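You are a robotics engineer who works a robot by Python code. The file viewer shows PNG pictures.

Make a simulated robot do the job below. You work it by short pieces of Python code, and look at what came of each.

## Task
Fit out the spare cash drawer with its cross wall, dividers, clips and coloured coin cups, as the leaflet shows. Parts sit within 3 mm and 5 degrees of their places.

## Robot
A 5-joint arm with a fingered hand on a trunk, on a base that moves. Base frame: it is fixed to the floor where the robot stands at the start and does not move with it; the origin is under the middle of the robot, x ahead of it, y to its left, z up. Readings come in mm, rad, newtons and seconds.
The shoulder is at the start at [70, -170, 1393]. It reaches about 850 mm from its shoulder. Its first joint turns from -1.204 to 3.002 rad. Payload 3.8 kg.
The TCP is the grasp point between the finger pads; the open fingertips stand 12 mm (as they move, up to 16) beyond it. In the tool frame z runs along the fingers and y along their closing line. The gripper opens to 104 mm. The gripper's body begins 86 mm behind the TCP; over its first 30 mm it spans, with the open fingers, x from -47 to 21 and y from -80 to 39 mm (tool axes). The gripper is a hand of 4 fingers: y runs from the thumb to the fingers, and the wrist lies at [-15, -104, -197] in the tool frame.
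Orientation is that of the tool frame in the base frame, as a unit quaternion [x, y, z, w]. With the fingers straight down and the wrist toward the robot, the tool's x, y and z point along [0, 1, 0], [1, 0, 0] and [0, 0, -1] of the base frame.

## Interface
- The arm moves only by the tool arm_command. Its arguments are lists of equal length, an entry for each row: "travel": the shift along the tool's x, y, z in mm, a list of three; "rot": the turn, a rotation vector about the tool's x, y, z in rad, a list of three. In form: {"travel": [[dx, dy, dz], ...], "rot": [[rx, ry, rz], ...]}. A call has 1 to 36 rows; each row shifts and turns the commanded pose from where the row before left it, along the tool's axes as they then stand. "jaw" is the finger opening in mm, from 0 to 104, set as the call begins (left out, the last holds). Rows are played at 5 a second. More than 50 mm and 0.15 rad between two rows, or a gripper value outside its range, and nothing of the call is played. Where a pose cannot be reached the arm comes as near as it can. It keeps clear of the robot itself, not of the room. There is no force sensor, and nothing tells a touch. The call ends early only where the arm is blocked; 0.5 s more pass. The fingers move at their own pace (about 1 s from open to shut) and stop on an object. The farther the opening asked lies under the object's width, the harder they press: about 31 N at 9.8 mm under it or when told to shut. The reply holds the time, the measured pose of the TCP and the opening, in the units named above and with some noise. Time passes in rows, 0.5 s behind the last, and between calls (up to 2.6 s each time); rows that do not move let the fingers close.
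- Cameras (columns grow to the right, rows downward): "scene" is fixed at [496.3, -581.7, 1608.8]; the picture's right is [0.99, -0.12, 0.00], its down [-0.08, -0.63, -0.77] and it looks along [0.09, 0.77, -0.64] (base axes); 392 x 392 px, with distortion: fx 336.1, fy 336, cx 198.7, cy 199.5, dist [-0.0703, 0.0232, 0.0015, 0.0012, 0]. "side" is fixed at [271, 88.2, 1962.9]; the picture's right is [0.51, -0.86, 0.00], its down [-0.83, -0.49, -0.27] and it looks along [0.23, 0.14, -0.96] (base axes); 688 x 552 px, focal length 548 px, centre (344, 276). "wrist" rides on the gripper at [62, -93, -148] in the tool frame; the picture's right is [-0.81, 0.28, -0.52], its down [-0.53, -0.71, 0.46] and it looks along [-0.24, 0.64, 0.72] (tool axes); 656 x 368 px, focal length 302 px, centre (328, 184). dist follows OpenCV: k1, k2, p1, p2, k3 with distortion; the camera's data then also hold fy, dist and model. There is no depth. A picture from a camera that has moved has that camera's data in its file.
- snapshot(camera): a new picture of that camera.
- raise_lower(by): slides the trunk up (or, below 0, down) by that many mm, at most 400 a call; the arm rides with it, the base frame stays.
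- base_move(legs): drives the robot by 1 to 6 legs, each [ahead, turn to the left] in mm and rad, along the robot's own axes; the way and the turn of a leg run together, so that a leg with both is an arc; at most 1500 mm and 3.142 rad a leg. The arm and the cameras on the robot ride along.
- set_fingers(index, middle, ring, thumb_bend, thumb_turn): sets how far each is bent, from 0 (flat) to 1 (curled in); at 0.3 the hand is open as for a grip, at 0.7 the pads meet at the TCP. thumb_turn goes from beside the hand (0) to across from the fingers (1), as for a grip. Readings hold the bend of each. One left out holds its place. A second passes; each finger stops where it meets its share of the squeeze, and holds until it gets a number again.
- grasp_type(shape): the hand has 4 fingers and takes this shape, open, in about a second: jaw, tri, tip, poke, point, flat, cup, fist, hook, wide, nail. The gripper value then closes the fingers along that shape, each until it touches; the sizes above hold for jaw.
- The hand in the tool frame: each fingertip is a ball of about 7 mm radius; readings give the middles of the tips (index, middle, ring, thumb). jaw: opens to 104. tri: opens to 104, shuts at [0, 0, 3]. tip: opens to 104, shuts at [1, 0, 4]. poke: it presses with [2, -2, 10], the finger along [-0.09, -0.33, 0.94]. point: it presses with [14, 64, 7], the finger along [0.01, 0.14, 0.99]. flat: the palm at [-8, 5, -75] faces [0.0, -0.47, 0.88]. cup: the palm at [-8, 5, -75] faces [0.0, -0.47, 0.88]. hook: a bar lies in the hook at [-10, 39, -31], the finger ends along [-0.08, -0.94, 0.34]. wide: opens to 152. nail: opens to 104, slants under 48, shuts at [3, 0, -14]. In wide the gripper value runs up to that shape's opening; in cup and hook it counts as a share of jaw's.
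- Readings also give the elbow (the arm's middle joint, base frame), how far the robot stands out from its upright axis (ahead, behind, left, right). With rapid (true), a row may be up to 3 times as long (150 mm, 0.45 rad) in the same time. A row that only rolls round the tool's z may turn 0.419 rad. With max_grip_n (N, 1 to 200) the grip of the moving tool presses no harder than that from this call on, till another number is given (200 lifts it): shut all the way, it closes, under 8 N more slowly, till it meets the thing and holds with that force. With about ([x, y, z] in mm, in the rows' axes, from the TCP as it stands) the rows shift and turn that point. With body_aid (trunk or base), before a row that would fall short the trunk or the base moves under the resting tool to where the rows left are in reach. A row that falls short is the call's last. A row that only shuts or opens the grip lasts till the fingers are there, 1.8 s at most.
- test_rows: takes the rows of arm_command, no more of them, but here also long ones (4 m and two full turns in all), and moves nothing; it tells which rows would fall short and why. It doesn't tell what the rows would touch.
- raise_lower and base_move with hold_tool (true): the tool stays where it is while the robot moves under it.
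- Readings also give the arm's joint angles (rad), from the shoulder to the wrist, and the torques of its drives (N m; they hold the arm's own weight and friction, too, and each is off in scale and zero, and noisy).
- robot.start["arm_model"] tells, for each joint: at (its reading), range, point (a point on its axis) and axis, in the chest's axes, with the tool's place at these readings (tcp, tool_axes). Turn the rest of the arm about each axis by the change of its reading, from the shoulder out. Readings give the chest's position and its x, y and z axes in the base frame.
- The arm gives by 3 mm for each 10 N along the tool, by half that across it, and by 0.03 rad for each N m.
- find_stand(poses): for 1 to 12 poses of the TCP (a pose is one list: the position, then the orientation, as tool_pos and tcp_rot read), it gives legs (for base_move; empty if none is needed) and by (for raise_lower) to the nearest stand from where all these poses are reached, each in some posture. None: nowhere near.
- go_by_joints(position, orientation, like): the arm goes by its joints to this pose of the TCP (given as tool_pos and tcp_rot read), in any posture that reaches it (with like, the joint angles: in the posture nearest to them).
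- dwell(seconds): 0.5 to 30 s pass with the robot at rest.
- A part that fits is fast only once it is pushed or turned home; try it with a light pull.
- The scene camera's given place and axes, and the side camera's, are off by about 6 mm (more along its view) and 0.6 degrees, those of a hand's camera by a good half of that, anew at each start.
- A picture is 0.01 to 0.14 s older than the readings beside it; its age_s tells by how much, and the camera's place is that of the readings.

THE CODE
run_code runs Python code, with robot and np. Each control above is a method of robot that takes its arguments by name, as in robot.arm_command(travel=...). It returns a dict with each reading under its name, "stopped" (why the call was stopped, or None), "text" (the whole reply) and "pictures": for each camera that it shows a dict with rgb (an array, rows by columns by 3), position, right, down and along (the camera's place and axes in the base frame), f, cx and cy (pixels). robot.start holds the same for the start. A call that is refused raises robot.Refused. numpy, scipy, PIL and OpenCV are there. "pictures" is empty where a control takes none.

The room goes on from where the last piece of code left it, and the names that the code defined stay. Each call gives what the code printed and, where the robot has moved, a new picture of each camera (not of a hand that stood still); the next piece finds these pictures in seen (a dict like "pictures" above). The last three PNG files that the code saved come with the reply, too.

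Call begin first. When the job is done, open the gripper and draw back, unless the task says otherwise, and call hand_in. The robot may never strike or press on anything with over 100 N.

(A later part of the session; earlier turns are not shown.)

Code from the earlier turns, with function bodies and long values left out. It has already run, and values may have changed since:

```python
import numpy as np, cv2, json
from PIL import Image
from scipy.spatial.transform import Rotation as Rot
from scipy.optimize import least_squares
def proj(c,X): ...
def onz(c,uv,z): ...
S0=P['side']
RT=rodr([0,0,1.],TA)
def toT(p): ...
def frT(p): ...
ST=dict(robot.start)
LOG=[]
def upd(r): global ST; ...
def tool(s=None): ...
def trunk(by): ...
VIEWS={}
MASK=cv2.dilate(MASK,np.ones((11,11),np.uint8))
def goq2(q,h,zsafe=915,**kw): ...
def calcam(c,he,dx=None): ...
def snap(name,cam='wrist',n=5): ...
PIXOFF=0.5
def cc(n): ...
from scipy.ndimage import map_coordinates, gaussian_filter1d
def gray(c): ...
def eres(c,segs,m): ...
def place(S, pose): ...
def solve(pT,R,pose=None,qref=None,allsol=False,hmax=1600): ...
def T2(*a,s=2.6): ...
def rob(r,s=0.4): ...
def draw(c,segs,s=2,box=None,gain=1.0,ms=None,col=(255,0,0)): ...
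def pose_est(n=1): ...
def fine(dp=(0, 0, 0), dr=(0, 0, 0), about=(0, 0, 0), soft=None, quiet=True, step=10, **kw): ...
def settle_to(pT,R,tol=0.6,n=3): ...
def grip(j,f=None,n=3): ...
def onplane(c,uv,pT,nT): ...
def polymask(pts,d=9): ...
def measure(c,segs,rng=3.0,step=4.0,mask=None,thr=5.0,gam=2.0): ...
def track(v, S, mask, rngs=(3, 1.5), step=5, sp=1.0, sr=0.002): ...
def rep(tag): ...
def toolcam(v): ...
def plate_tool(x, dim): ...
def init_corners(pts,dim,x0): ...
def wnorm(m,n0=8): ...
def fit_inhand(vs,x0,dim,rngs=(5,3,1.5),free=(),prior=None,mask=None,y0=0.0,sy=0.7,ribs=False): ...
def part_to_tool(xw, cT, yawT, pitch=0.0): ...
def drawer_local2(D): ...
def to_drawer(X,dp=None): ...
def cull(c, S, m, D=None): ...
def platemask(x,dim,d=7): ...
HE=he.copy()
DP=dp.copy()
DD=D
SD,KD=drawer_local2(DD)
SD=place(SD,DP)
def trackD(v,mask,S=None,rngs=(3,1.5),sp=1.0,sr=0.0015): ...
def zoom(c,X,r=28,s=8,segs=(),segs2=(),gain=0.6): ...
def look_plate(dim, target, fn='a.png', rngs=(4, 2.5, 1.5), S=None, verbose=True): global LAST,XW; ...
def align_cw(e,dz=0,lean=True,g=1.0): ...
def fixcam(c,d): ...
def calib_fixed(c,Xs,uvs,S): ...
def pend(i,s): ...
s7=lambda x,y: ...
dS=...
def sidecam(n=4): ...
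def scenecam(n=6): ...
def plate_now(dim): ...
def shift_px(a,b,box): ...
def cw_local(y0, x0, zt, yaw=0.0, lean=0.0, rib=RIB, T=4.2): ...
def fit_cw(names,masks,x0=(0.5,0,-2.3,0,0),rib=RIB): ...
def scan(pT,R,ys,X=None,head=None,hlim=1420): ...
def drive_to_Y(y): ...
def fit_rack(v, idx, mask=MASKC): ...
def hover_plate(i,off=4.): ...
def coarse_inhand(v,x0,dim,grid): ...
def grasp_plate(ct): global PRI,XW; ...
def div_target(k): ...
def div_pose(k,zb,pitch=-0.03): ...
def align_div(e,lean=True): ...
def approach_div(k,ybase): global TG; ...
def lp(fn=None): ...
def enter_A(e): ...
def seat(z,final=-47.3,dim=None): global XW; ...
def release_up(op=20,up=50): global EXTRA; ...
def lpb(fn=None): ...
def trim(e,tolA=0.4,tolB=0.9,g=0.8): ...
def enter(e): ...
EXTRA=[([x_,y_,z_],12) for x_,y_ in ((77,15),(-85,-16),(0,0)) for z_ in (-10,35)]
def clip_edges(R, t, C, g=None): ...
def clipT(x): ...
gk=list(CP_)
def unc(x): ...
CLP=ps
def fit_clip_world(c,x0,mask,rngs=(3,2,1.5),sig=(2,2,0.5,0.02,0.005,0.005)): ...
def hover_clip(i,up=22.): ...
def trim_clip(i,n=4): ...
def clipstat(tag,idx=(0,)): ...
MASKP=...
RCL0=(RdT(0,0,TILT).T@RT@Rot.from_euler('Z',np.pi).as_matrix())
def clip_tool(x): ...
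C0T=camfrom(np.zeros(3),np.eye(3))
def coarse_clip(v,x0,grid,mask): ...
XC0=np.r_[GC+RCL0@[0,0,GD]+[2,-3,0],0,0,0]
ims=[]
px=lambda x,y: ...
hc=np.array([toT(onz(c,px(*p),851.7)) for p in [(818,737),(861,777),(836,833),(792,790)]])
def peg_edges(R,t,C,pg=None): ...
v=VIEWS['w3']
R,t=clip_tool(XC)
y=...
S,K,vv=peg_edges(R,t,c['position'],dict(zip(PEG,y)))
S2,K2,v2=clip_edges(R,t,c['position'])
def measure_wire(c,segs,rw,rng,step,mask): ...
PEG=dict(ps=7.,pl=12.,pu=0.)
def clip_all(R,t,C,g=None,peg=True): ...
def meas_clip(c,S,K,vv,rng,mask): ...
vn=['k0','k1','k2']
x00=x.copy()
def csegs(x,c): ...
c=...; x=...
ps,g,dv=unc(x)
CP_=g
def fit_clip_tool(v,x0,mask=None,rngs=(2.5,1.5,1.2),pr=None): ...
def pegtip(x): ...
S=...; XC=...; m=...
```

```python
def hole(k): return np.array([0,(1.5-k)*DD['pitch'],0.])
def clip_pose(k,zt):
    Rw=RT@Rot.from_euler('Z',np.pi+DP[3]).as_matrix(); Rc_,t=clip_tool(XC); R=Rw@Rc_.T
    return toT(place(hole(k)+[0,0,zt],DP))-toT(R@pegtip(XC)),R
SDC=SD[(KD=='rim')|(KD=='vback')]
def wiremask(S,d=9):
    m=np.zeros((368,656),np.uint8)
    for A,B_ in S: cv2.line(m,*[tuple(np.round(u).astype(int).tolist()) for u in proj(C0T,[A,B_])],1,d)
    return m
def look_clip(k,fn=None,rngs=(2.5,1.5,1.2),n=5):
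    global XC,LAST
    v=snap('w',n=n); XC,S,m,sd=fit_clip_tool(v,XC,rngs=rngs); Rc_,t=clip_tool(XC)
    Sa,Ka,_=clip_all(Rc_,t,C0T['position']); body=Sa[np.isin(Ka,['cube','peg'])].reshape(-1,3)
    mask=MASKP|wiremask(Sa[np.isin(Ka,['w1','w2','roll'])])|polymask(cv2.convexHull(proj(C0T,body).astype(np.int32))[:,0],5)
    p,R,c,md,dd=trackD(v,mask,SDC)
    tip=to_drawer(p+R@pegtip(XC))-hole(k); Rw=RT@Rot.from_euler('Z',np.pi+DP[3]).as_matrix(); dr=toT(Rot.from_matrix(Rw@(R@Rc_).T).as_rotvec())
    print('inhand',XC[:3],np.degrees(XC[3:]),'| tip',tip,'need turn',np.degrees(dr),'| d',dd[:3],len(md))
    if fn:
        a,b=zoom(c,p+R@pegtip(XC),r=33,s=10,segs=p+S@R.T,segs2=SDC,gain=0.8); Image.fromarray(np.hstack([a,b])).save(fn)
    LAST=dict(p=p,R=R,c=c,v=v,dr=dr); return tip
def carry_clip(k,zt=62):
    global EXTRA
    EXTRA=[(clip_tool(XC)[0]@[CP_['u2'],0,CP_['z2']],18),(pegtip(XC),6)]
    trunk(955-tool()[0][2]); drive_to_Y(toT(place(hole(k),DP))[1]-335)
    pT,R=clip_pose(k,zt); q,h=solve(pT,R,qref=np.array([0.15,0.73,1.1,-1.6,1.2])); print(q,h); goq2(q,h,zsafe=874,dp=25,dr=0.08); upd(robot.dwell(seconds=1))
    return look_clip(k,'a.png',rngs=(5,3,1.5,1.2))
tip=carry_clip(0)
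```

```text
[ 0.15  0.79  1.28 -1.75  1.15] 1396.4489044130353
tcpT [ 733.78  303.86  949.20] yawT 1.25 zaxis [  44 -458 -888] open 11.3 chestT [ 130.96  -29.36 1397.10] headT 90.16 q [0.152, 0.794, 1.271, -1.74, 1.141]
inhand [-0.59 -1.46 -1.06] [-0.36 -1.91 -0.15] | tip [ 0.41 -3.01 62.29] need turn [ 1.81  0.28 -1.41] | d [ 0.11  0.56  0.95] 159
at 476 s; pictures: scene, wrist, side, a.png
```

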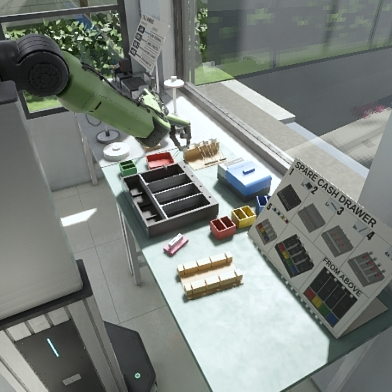

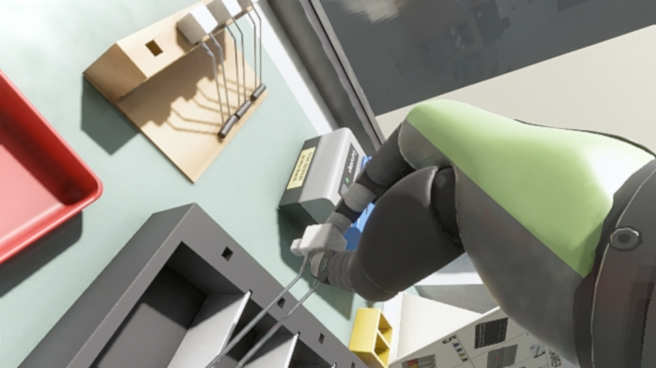

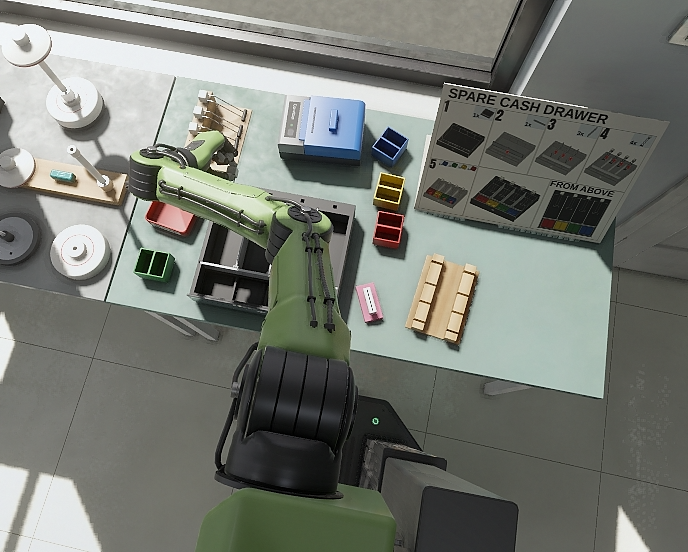

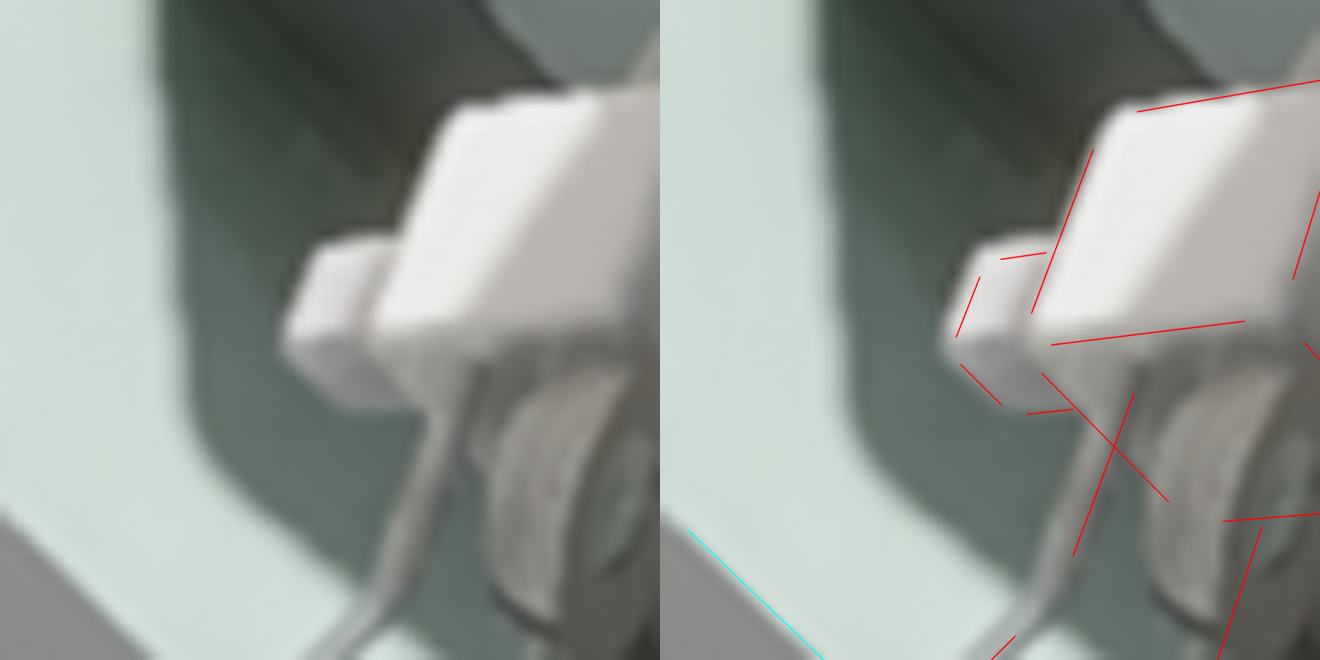

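```python
vs=[VIEWS['w2'],VIEWS['w3'],VIEWS['w']]; x=np.r_[[7,12.5,0,0],np.tile(XC,3)]
for rng in (2.5,1.5):
    Ms=[]
    for j,v in enumerate(vs):
        PEG.update(ps=x[0],pl=x[1],pu=x[2]); S,K,vv=clip_all(*clip_tool(x[4+6*j:10+6*j]),C0T['position']); Ms.append(meas_clip(toolcam(v),S,K,vv,rng,MASKP))
    def f(x):
        PEG.update(ps=x[0],pl=x[1],pu=x[2]); r=[(x[:4]-[7,12.5,0,0])/[0.5,2,0.6,1]]
        for j,(v,m) in enumerate(zip(vs,Ms)):
            xx=x[4+6*j:10+6*j]; R,t=clip_tool(xx); ft=np.array(v['st']['fingertips']); ml=R.T@((ft[0]+ft[3])/2-t)
            r+=[rob(eres(C0T,clip_all(R,t,C0T['position'])[0],m),0.5)*m[:,7],(ml-[0,0,-3.7])/[0.6,2,1.5]]
        return np.concatenate(r)
    x=least_squares(f,x,x_scale='jac').x
PEG.update(ps=x[0],pl=x[1],pu=x[2]); print(PEG); print([(x[4+6*j:7+6*j],np.degrees(x[7+6*j:10+6*j])) for j in range(3)])
def pegtip(x): R,t=clip_tool(x); return t+R@[PEG['pu'],0,-CP_['h']-PEG['pl']]
XC=x[-6:]; tip=look_clip(0)
fine((-tip[0],-tip[1],0),LAST['dr'],about=pegtip(XC)); tip=look_clip(0); trunk(8-tip[2]); tip=look_clip(0,'a.png')
```

```text
{'ps': np.float64(7.145520444005126), 'pl': np.float64(13.321311398797643), 'pu': np.float64(-0.7186631598176789)}
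[(array([-0.90, -0.98, -0.42]), array([-1.11, -1.86, -1.42])), (array([-0.86, -0.95, -0.48]), array([-0.34, -1.53, -1.41])), (array([-0.58, -1.49, -1.15]), array([ 0.23, -1.64, -0.25]))]
inhand [-0.58 -1.51 -1.15] [ 0.25 -1.60 -0.23] | tip [ 1.26 -3.32 61.06] need turn [ 2.41  0.60 -1.32] | d [ 0.11  0.56  0.95] 159
inhand [-0.54 -1.25 -1.27] [ 0.23 -2.48 -0.92] | tip [ 0.01 -0.21 61.35] need turn [-0.01 -0.64  0.67] | d [ 0.10  0.50  0.25] 164
inhand [-0.74 -1.14 -1.25] [ 0.37 -2.53 -1.04] | tip [ 0.64 -0.22  8.61] need turn [ 0.01 -0.73  0.73] | d [ 0.15 -0.18  0.25] 136
at 480 s; pictures: scene, wrist, side, a.png
```

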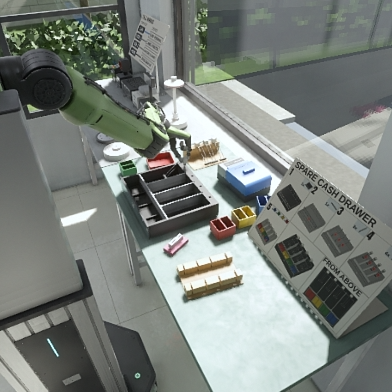

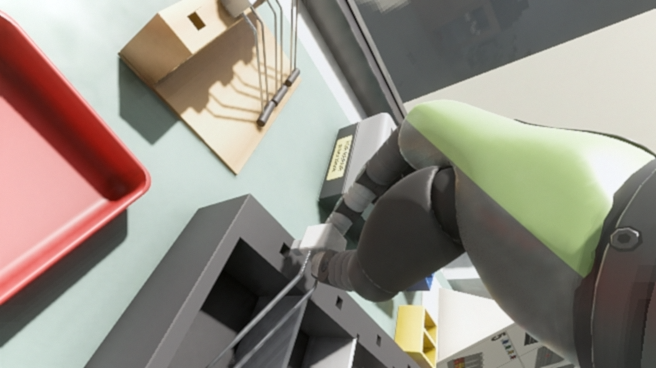

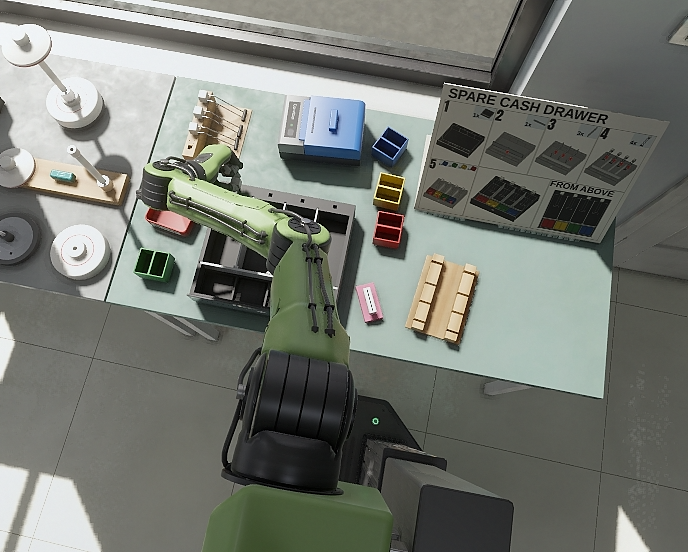

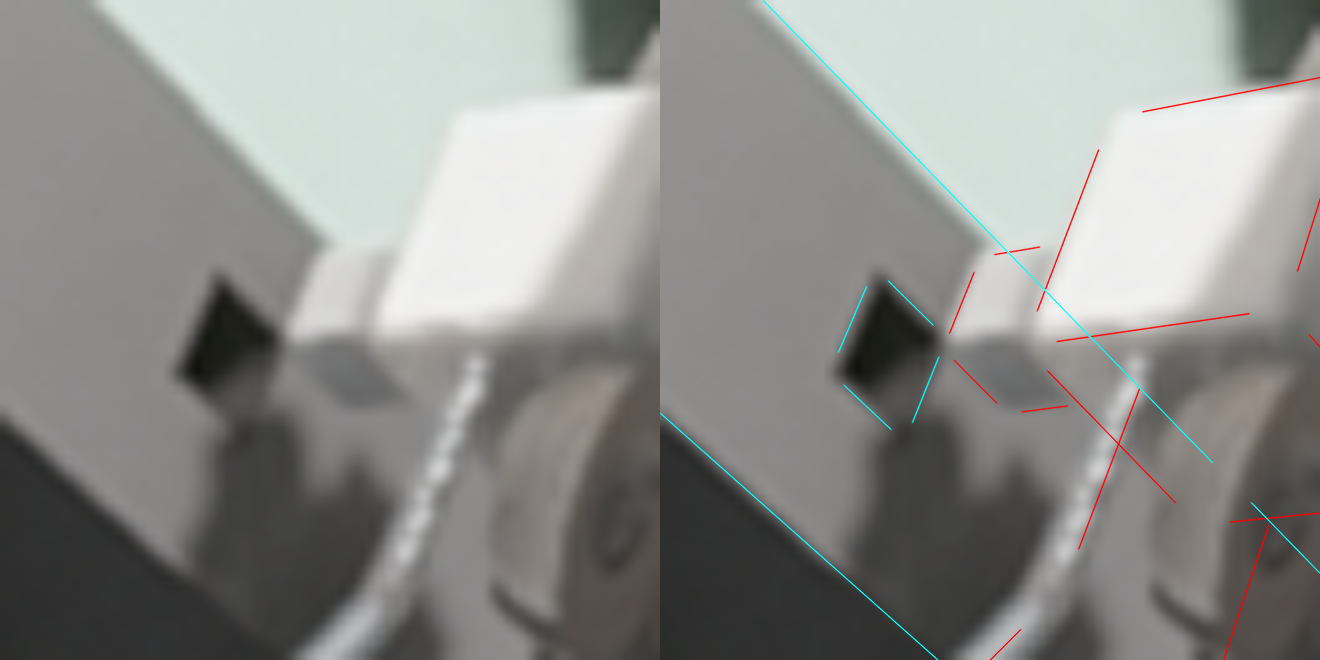

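```python
S0c=fixcam(S0,dS); SUN=[]
for top,sh in [(s7(1052,320),s7(1073,484)),(s7(776,709),s7(805,863)),(s7(811,435),s7(838,592))]:
    a=toT(onz(S0c,top,854.5)); b=toT(onz(S0c,sh,800.3)); SUN.append((b-a)/(a-b)[2])
print(SUN); SUN=np.mean(SUN[:2],0)
def peg_shadow(p,R):
    Rc_,t=clip_tool(XC); a=PEG['ps']/2; zb=-CP_['h']-PEG['pl']; X=np.array([(PEG['pu']+sx*a,sy*a,z) for sx in (1,-1) for sy in (1,-1) for z in (zb,zb+7)])
    X=toT(p+(X@Rc_.T+t)@R.T); X=X+(X[:,2:]-DP[2])*SUN; hull=cv2.convexHull(X[:,:2].astype(np.float32))[:,0]; P_=frT(np.c_[hull,np.full(len(hull),DP[2])])
    return np.array([[P_[i],P_[(i+1)%len(P_)]] for i in range(len(P_))])
def show_peg(fn):
    p,R,c=LAST['p'],LAST['R'],LAST['c']; S,K,vv=clip_all(*clip_tool(XC),C0T['position'])
    a,b=zoom(c,p+R@pegtip(XC),r=24,s=13,segs=p+S[vv]@R.T,segs2=np.r_[SDC,peg_shadow(p,R)],gain=0.8); im=np.hstack([a,b])
    if fn: Image.fromarray(im).save(fn)
    return im
a=show_peg(None); fine((-tip[0],-tip[1],0)); trunk(2.5-tip[2]); tip=look_clip(0); b=show_peg(None); Image.fromarray(np.vstack([a,b])).save('a.png')
```

```text
[array([-0.62, -0.50, -1.00]), array([-0.62, -0.48, -1.00]), array([-0.60, -0.48, -1.00])]
inhand [-0.46 -1.26 -1.25] [-0.32 -1.58 -2.16] | tip [-0.34  0.21  2.29] need turn [-0.73  0.16  1.83] | d [-0.13 -0.17 -0.12] 134
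at 481 s; pictures: scene, wrist, side, a.png
```

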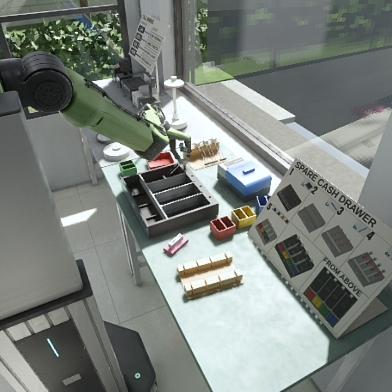

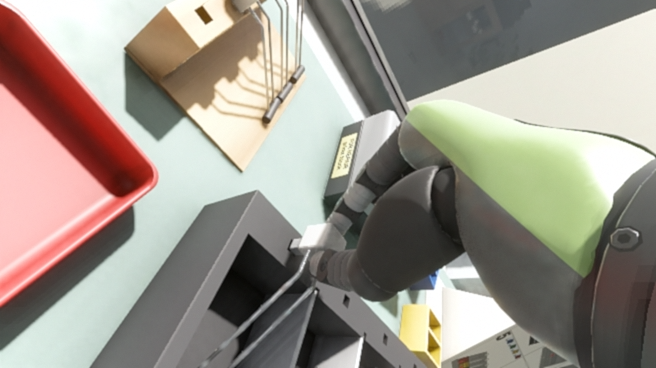

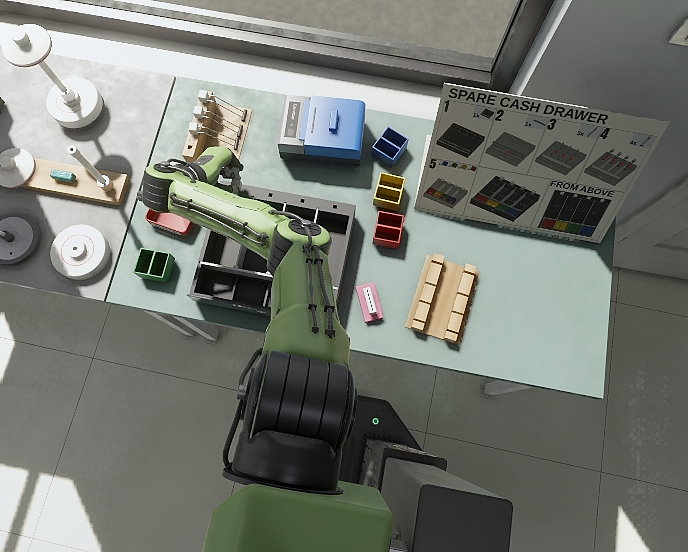

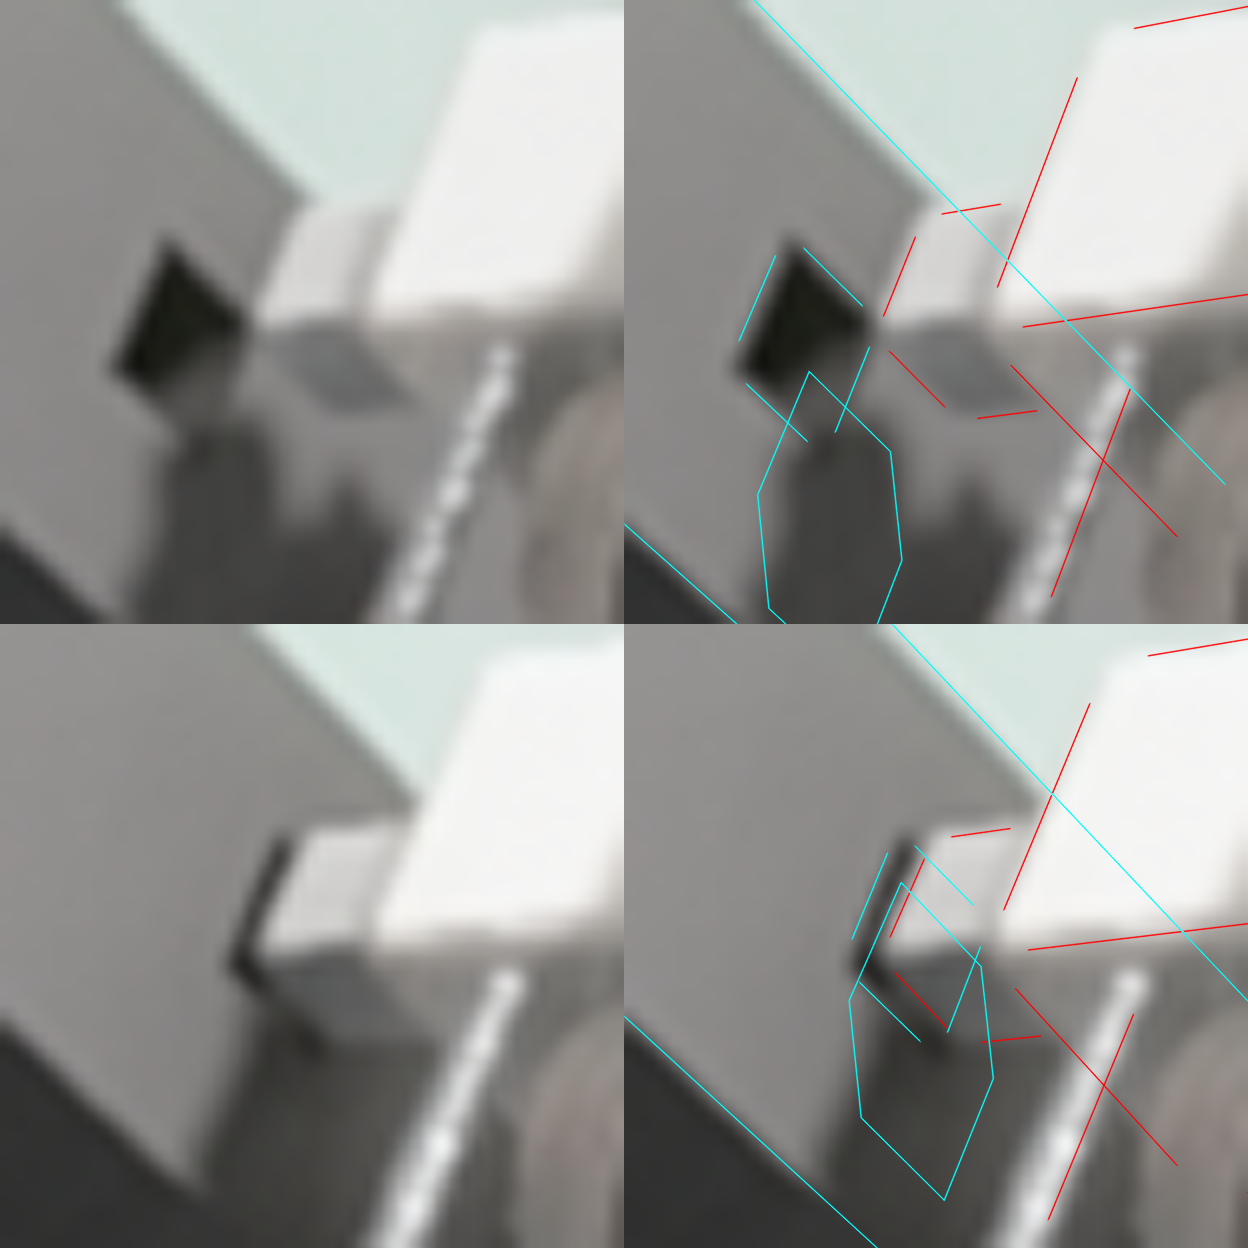

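```python
fine((0.45,-0.35,0)); tip=look_clip(0); ims=[]
for i in range(3):
    x0=XC.copy(); trunk(-2); tip=look_clip(0); ims.append(show_peg(None)); print('   tq',ST['joint torques'],ST['fingertips'][0],ST['fingertips'][3])
    if np.linalg.norm(pegtip(XC)-pegtip(x0))>1.2: break
Image.fromarray(cv2.resize(np.vstack(ims),None,fx=.7,fy=.7,interpolation=cv2.INTER_AREA)).save('a.png')
```

```text
inhand [-0.45 -1.26 -1.22] [-0.28 -1.67 -2.25] | tip [-0.34  0.35  2.02] need turn [-0.69  0.06  1.91] | d [-0.18 -0.21 -0.25] 132
inhand [ 4.39 -1.93 -3.30] [11.77 -0.07  1.51] | tip [ 1.41 -3.81  1.56] need turn [11.63  1.77 -1.27] | d [ 0.10 -0.14 -0.14] 136
   tq [8.06, 11.17, -0.08, 4.54, -0.12, 0.37, 0.06] [9.7, 10.7, 3.7] [2.9, -16.4, 3.0]
at 483 s; pictures: scene, wrist, side, a.png
```

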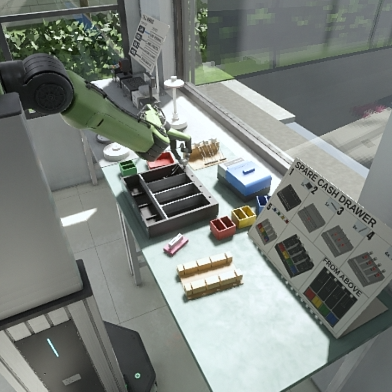

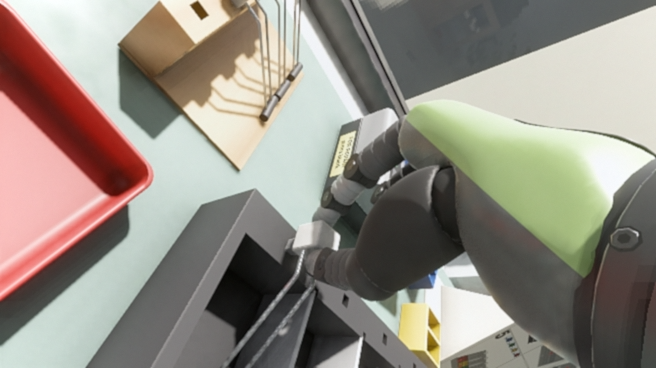

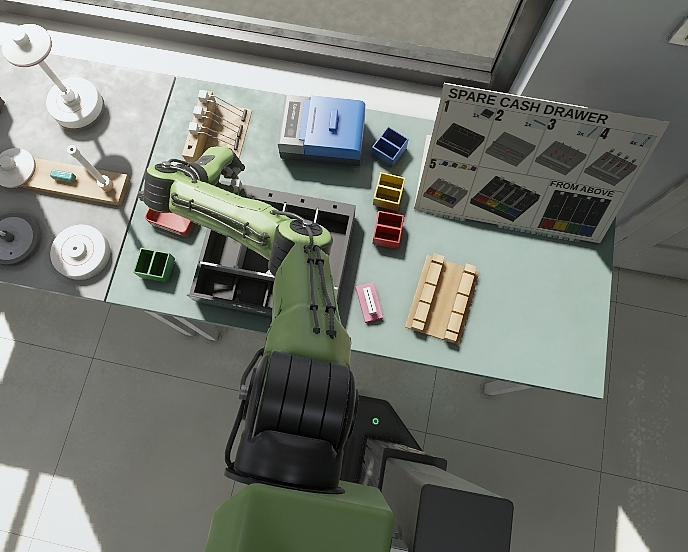

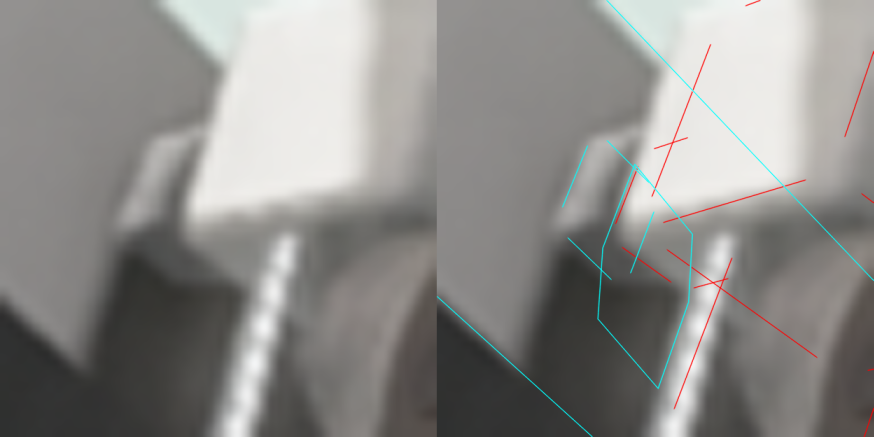

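```python
print([ (l['t'],l['fingertips'][0],l['fingertips'][1],l['opening']) for l in LOG[-13::6]])
v=snap('w',n=6); XC2,sc_=coarse_clip(v,XC0+[3,0,0,0.1,0,0.05],np.array([5,3,4,0.25,0.12,0.25]),MASKP); print(XC2[:3],np.degrees(XC2[3:]),sc_)
XC=XC2; tip=look_clip(0); a=show_peg('a.png'); S,K,vv=clip_all(*clip_tool(XC),C0T['position']); c=toolcam(v)
Image.fromarray(np.hstack([draw(c,[],3,(200,150,420,368),gain=.8),draw(c,S[vv],3,(200,150,420,368),gain=.8)])).save('b.png')
```

```text
[(468.1, [1.2, 11.7, 3.6], [-8.2, -2.6, -57.9], 11.3), (479.6, [1.1, 10.8, 4.0], [-8.2, -2.6, -57.9], 11.3), (482.8, [9.7, 10.7, 3.7], [-8.2, -2.6, -57.9], 11.7)]
[ 4.72 -2.54 -1.55] [ 6.72  0.06  7.07] 4.132507602393763
inhand [ 4.58 -1.74 -1.71] [ 3.87 -4.13  5.06] | tip [-0.58 -0.00 -0.64] need turn [ 3.76 -2.23 -4.96] | d [ 0.13 -0.16 -0.20] 134
at 483 s; pictures: a.png, b.png
```

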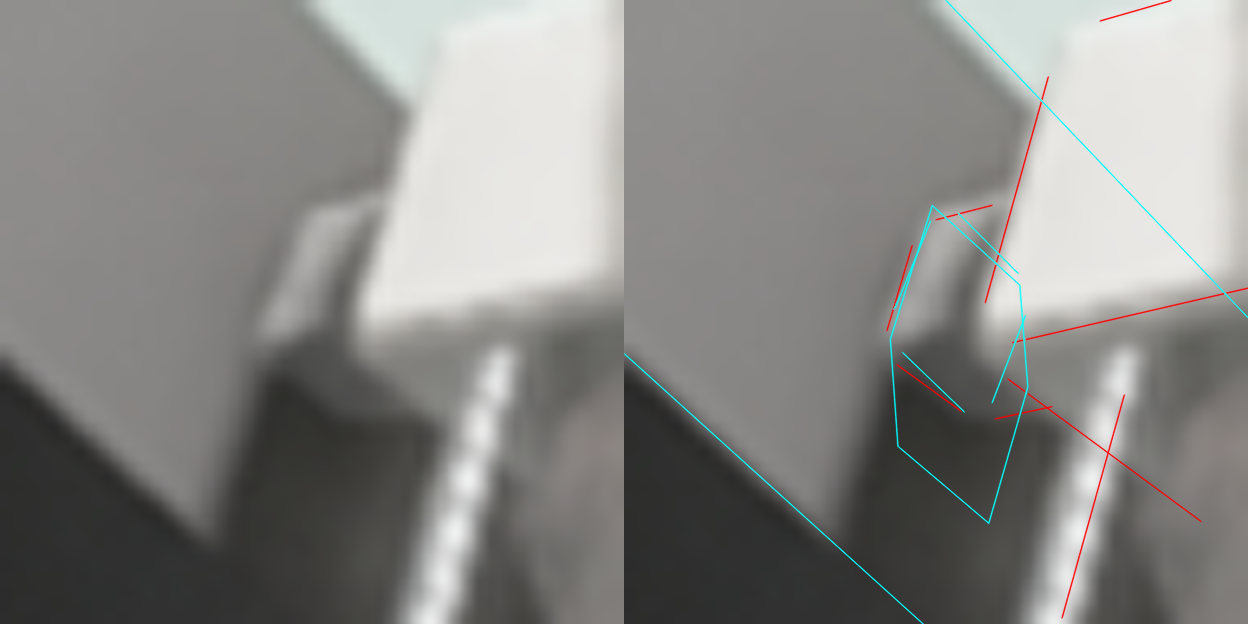

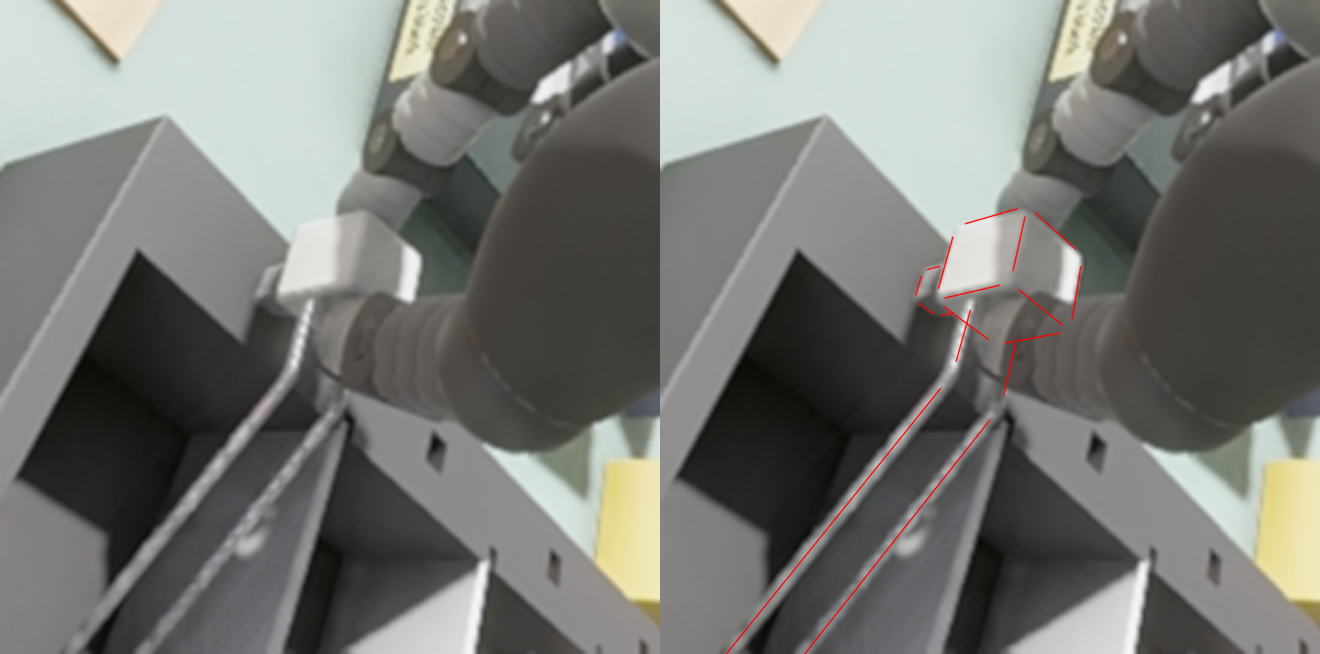

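```python
def relook(k,tag=''):
    global XC
    v=snap('w',n=3); ft=np.array(ST['fingertips']); mid=(ft[0]+ft[3])/2; x0=np.r_[mid+RCL0@[0,0,3.7],0,0,np.arctan2(ft[0,0]-ft[3,0],27)*0.4]
    XC,sc_=coarse_clip(v,x0,np.array([2,2,3,0.2,0.1,0.2]),MASKP); print(tag,'coarse',XC[:3],np.degrees(XC[3:]),'%.2f'%sc_,ft[0],ft[3]); return look_clip(k)
grip(0,7,n=5); tip=relook(0); show_peg('a.png')
S,K,vv=clip_all(*clip_tool(XC),C0T['position']); c=toolcam(LAST['v'])
Image.fromarray(np.hstack([draw(c,[],3,(200,150,420,368),gain=.8),draw(c,S[vv],3,(200,150,420,368),gain=.8)])).save('b.png')
```

```text
opening 12.2 [[1.8, 11.8, 4.4], [-8.2, -2.6, -57.9], [-25.1, -4.5, -66.3], [2.1, -16.1, 2.3]]
 coarse [ 0.24 -2.31 -1.98] [ 0.23 -0.03 -3.29] 4.03 [  1.80  11.80   4.40] [  2.10 -16.10   2.30]
inhand [-0.24 -1.68 -0.95] [-0.03 -1.22 -4.31] | tip [-0.51 -0.03 -0.16] need turn [-0.40  0.53  4.23] | d [-0.08 -0.24  0.21] 132
at 484 s; pictures: scene, wrist, side, a.png, b.png
```

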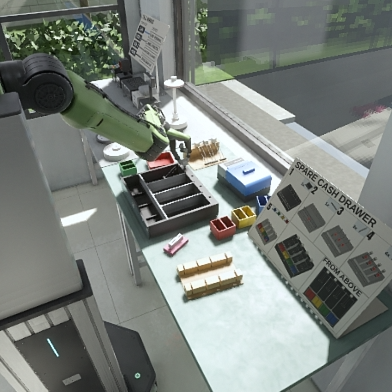

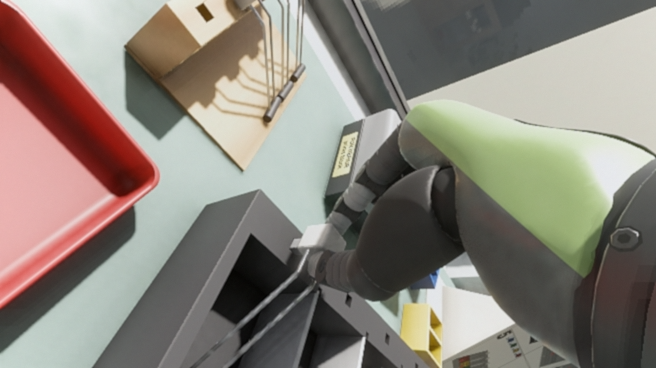

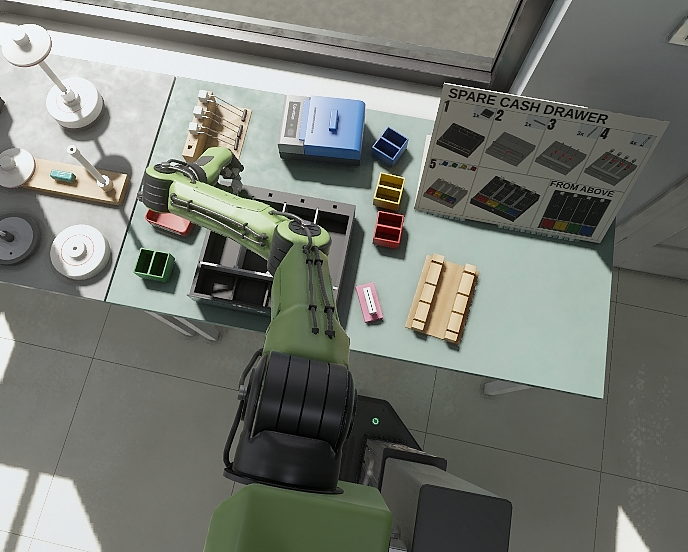

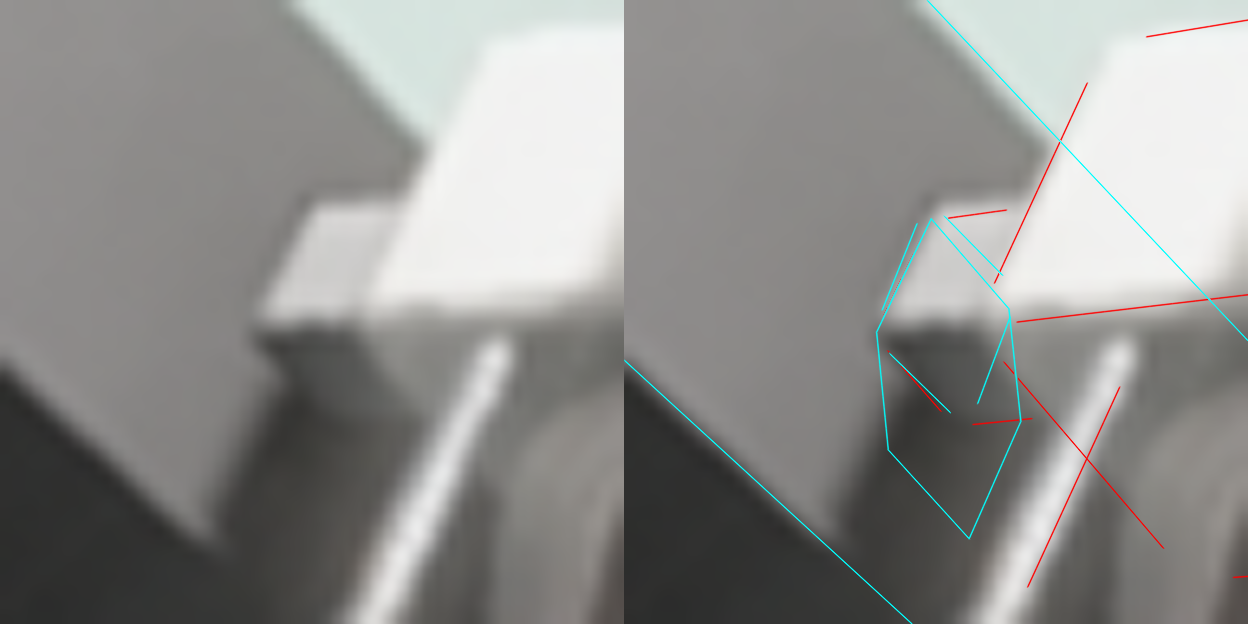

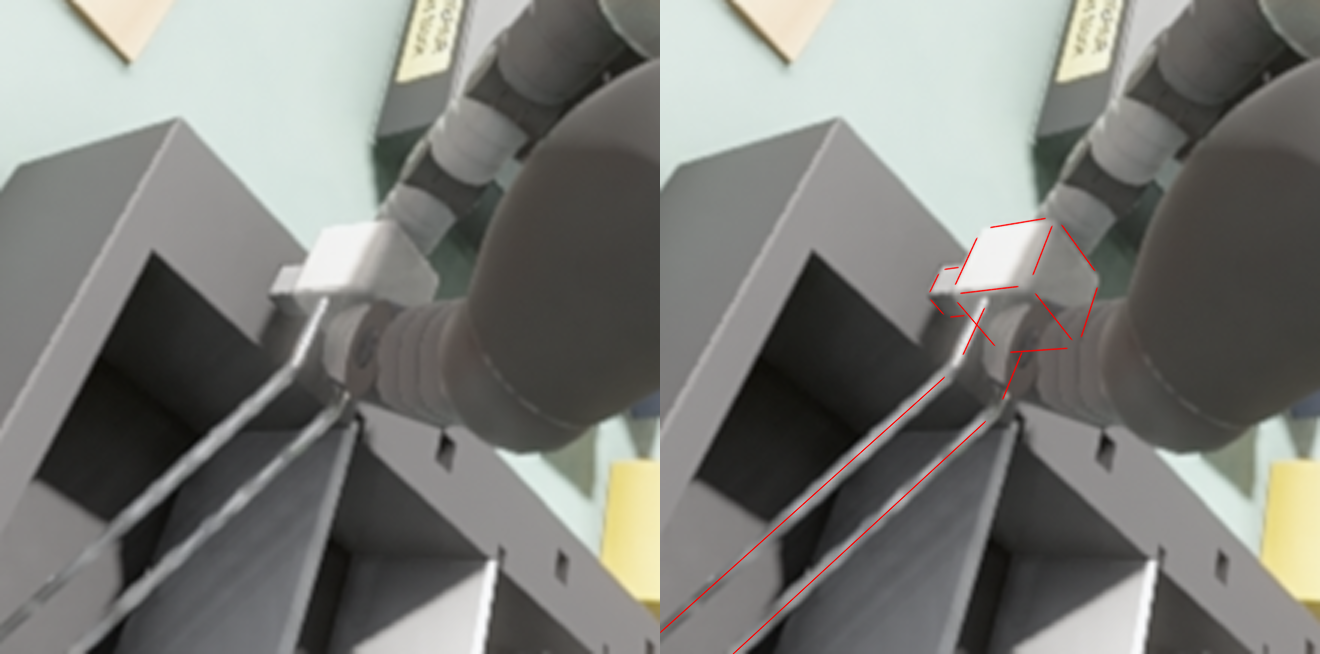

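```python
fine((0.3,0,0),(0,0,np.radians(3.5)),about=pegtip(XC),quiet=False); tip=look_clip(0); ims=[show_peg(None)]
for i in range(2):
    x0=XC.copy(); trunk(-1.5); tip=look_clip(0); ims.append(show_peg(None)); print('   tq',ST['joint torques'],ST['fingertips'][0],ST['fingertips'][3])
    if np.linalg.norm(pegtip(XC)-pegtip(x0))>1.2: break
Image.fromarray(cv2.resize(np.vstack(ims),None,fx=.7,fy=.7,interpolation=cv2.INTER_AREA)).save('a.png')
```

```text
trunk 4.96
tcpT [ 733.73  305.47  889.40] yawT 2.95 zaxis [  50 -419 -907] open 12.4 chestT [ 130.75  -29.92 1363.30] headT 90.16 q [0.126, 0.768, 1.236, -1.637, 1.169]
inhand [-0.54 -1.57 -0.82] [ 0.28 -1.12 -2.58] | tip [-0.07 -0.39  0.30] need turn [-0.00  0.70 -0.80] | d [-0.32 -0.46 -0.03] 128
inhand [-0.62 -2.05 -0.72] [ 1.21 -0.33 -1.02] | tip [ 0.39 -0.67 -2.43] need turn [ 0.88  1.32 -2.42] | d [ 0.01 -0.54 -0.01] 120
   tq [6.99, 12.47, 0.46, 3.58, -0.09, -0.17, 0.06] [1.8, 11.8, 4.4] [1.4, -16.5, 3.3]
inhand [-0.61 -1.93 -0.79] [-0.12 -1.19 -1.45] | tip [-0.14 -0.27 -3.47] need turn [-0.49  0.44 -2.09] | d [-0.10  0.61 -0.41] 121
   tq [7.62, 12.53, 0.05, 3.47, -0.12, -0.05, 0.06] [1.8, 11.8, 4.4] [1.4, -16.5, 3.3]
at 487 s; pictures: scene, wrist, side, a.png
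```

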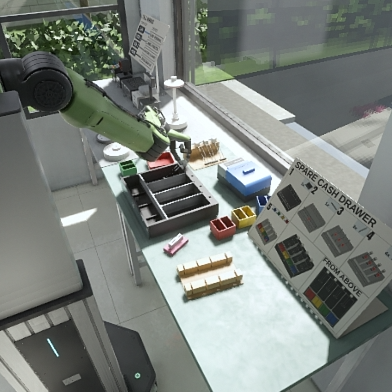

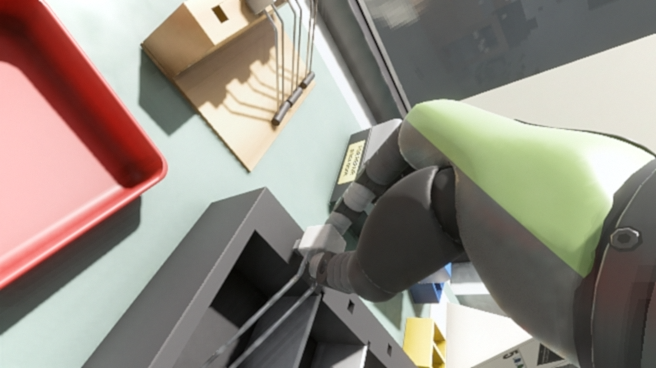

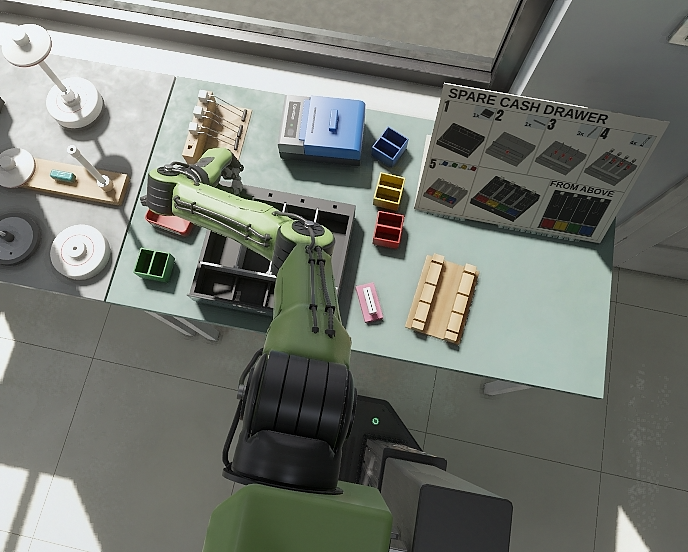

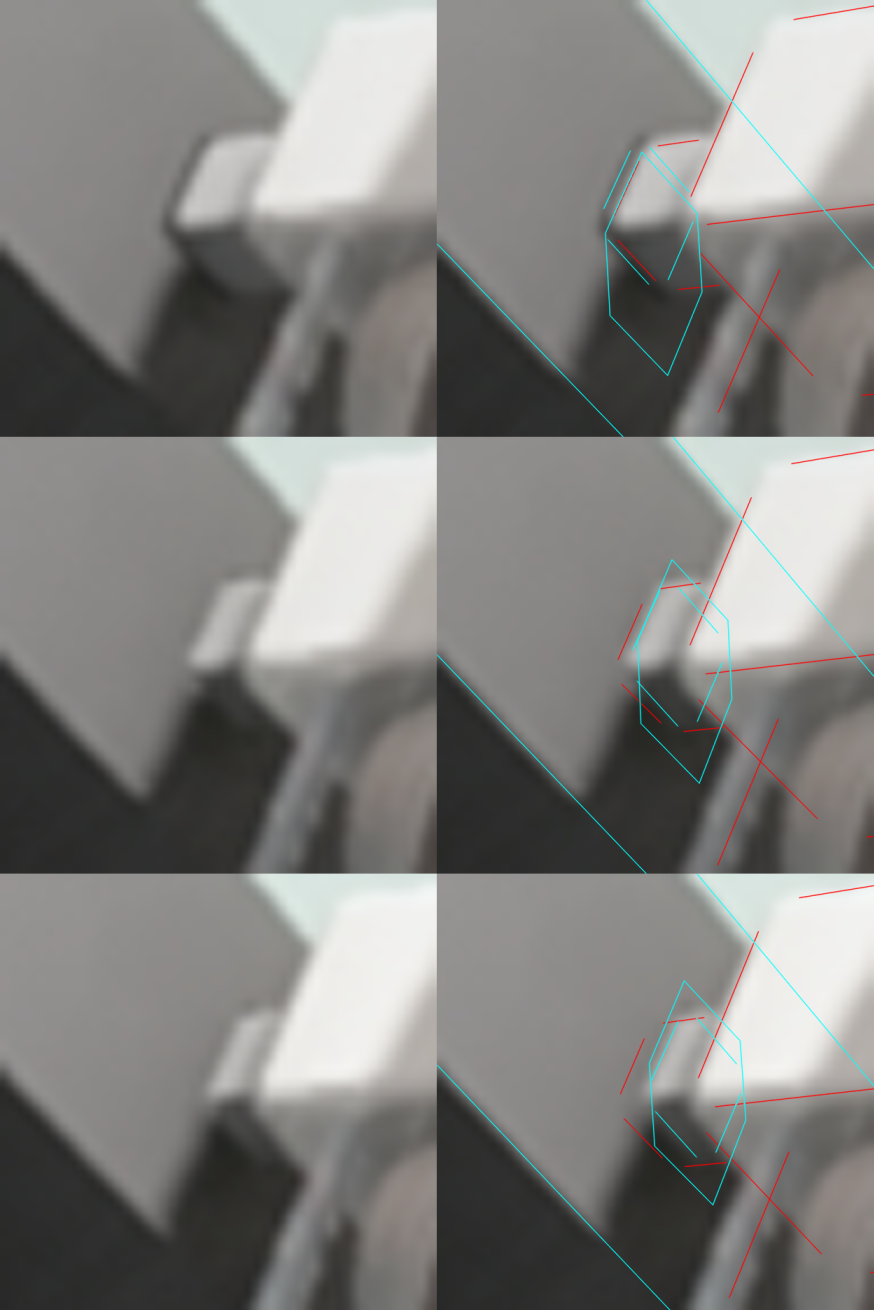

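```python
fine((0,0,0),(0,0,np.radians(-1.6)),about=pegtip(XC)); tip=look_clip(0); x0=XC.copy(); z=tip[2]
for dz in (-3,-3,-1.5,-1.2,-1.0):
    trunk(dz); z+=dz; tip=look_clip(0); print('   z cmd %.1f'%z,'cube top',to_drawer(LAST['p']+LAST['R']@XC[:3])-hole(0),ST['joint torques'],ST['fingertips'][0],ST['fingertips'][3])
    if z<-13.2 or np.linalg.norm(XC[:3]-x0[:3])>1.8: break
show_peg('a.png')
```

```text
inhand [-0.60 -1.76 -0.85] [-0.38 -1.92 -2.13] | tip [-0.23 -0.31 -4.16] need turn [-0.67 -0.30  0.16] | d [-0.30  0.42 -0.51] 126
inhand [-0.58 -1.79 -0.80] [-0.61 -2.91 -2.55] | tip [-0.89  0.33 -7.04] need turn [-0.99 -1.33  0.55] | d [ 0.25 -0.14  0.01] 125
   z cmd -7.2 cube top [-0.86 -0.21 25.15] [8.02, 12.17, 0.09, 3.0, -0.09, 0.0, 0.02] [1.8, 11.8, 4.4] [1.4, -16.5, 3.3]
inhand [-0.57 -1.82 -0.82] [ 0.04 -2.16 -2.06] | tip [ -0.27  -0.22 -10.46] need turn [-0.26 -0.60  0.12] | d [ 0.67 -0.25  0.50] 120
   z cmd -10.2 cube top [-0.65 -0.36 21.73] [7.86, 12.3, 0.2, 3.2, -0.08, 0.01, 0.08] [1.8, 11.8, 4.4] [1.4, -16.5, 3.3]
inhand [-0.60 -1.70 -0.83] [-0.67 -2.36 -2.20] | tip [ -0.46   0.02 -11.39] need turn [-0.96 -0.76  0.24] | d [ 0.20 -0.60  0.06] 127
   z cmd -11.7 cube top [-0.75 -0.51 20.79] [7.82, 12.35, 0.08, 3.08, -0.07, 0.02, 0.02] [1.8, 11.8, 4.4] [1.0, -16.3, 3.1]
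inhand [-0.67 -1.69 -1.01] [ 0.35 -2.12 -1.84] | tip [ -0.25  -0.41 -11.95] need turn [ 0.02 -0.55 -0.09] | d [ 0.60 -0.31  0.44] 124
   z cmd -12.9 cube top [-0.65 -0.40 20.24] [8.11, 11.68, 0.43, 2.9, -0.12, 0.0, 0.01] [1.8, 11.8, 4.4] [1.0, -16.3, 3.1]
inhand [-0.73 -1.04 -0.97] [-0.40 -4.42 -2.81] | tip [ -1.02   0.33 -11.89] need turn [-0.72 -2.68  0.79] | d [ 0.19 -0.55  0.91] 122
   z cmd -13.9 cube top [-0.24 -0.07 20.29] [6.64, 10.34, 0.26, 2.14, -0.12, -0.07, 0.06] [0.7, 12.5, 4.6] [1.0, -16.3, 3.1]
at 491 s; pictures: scene, wrist, side, a.png
```

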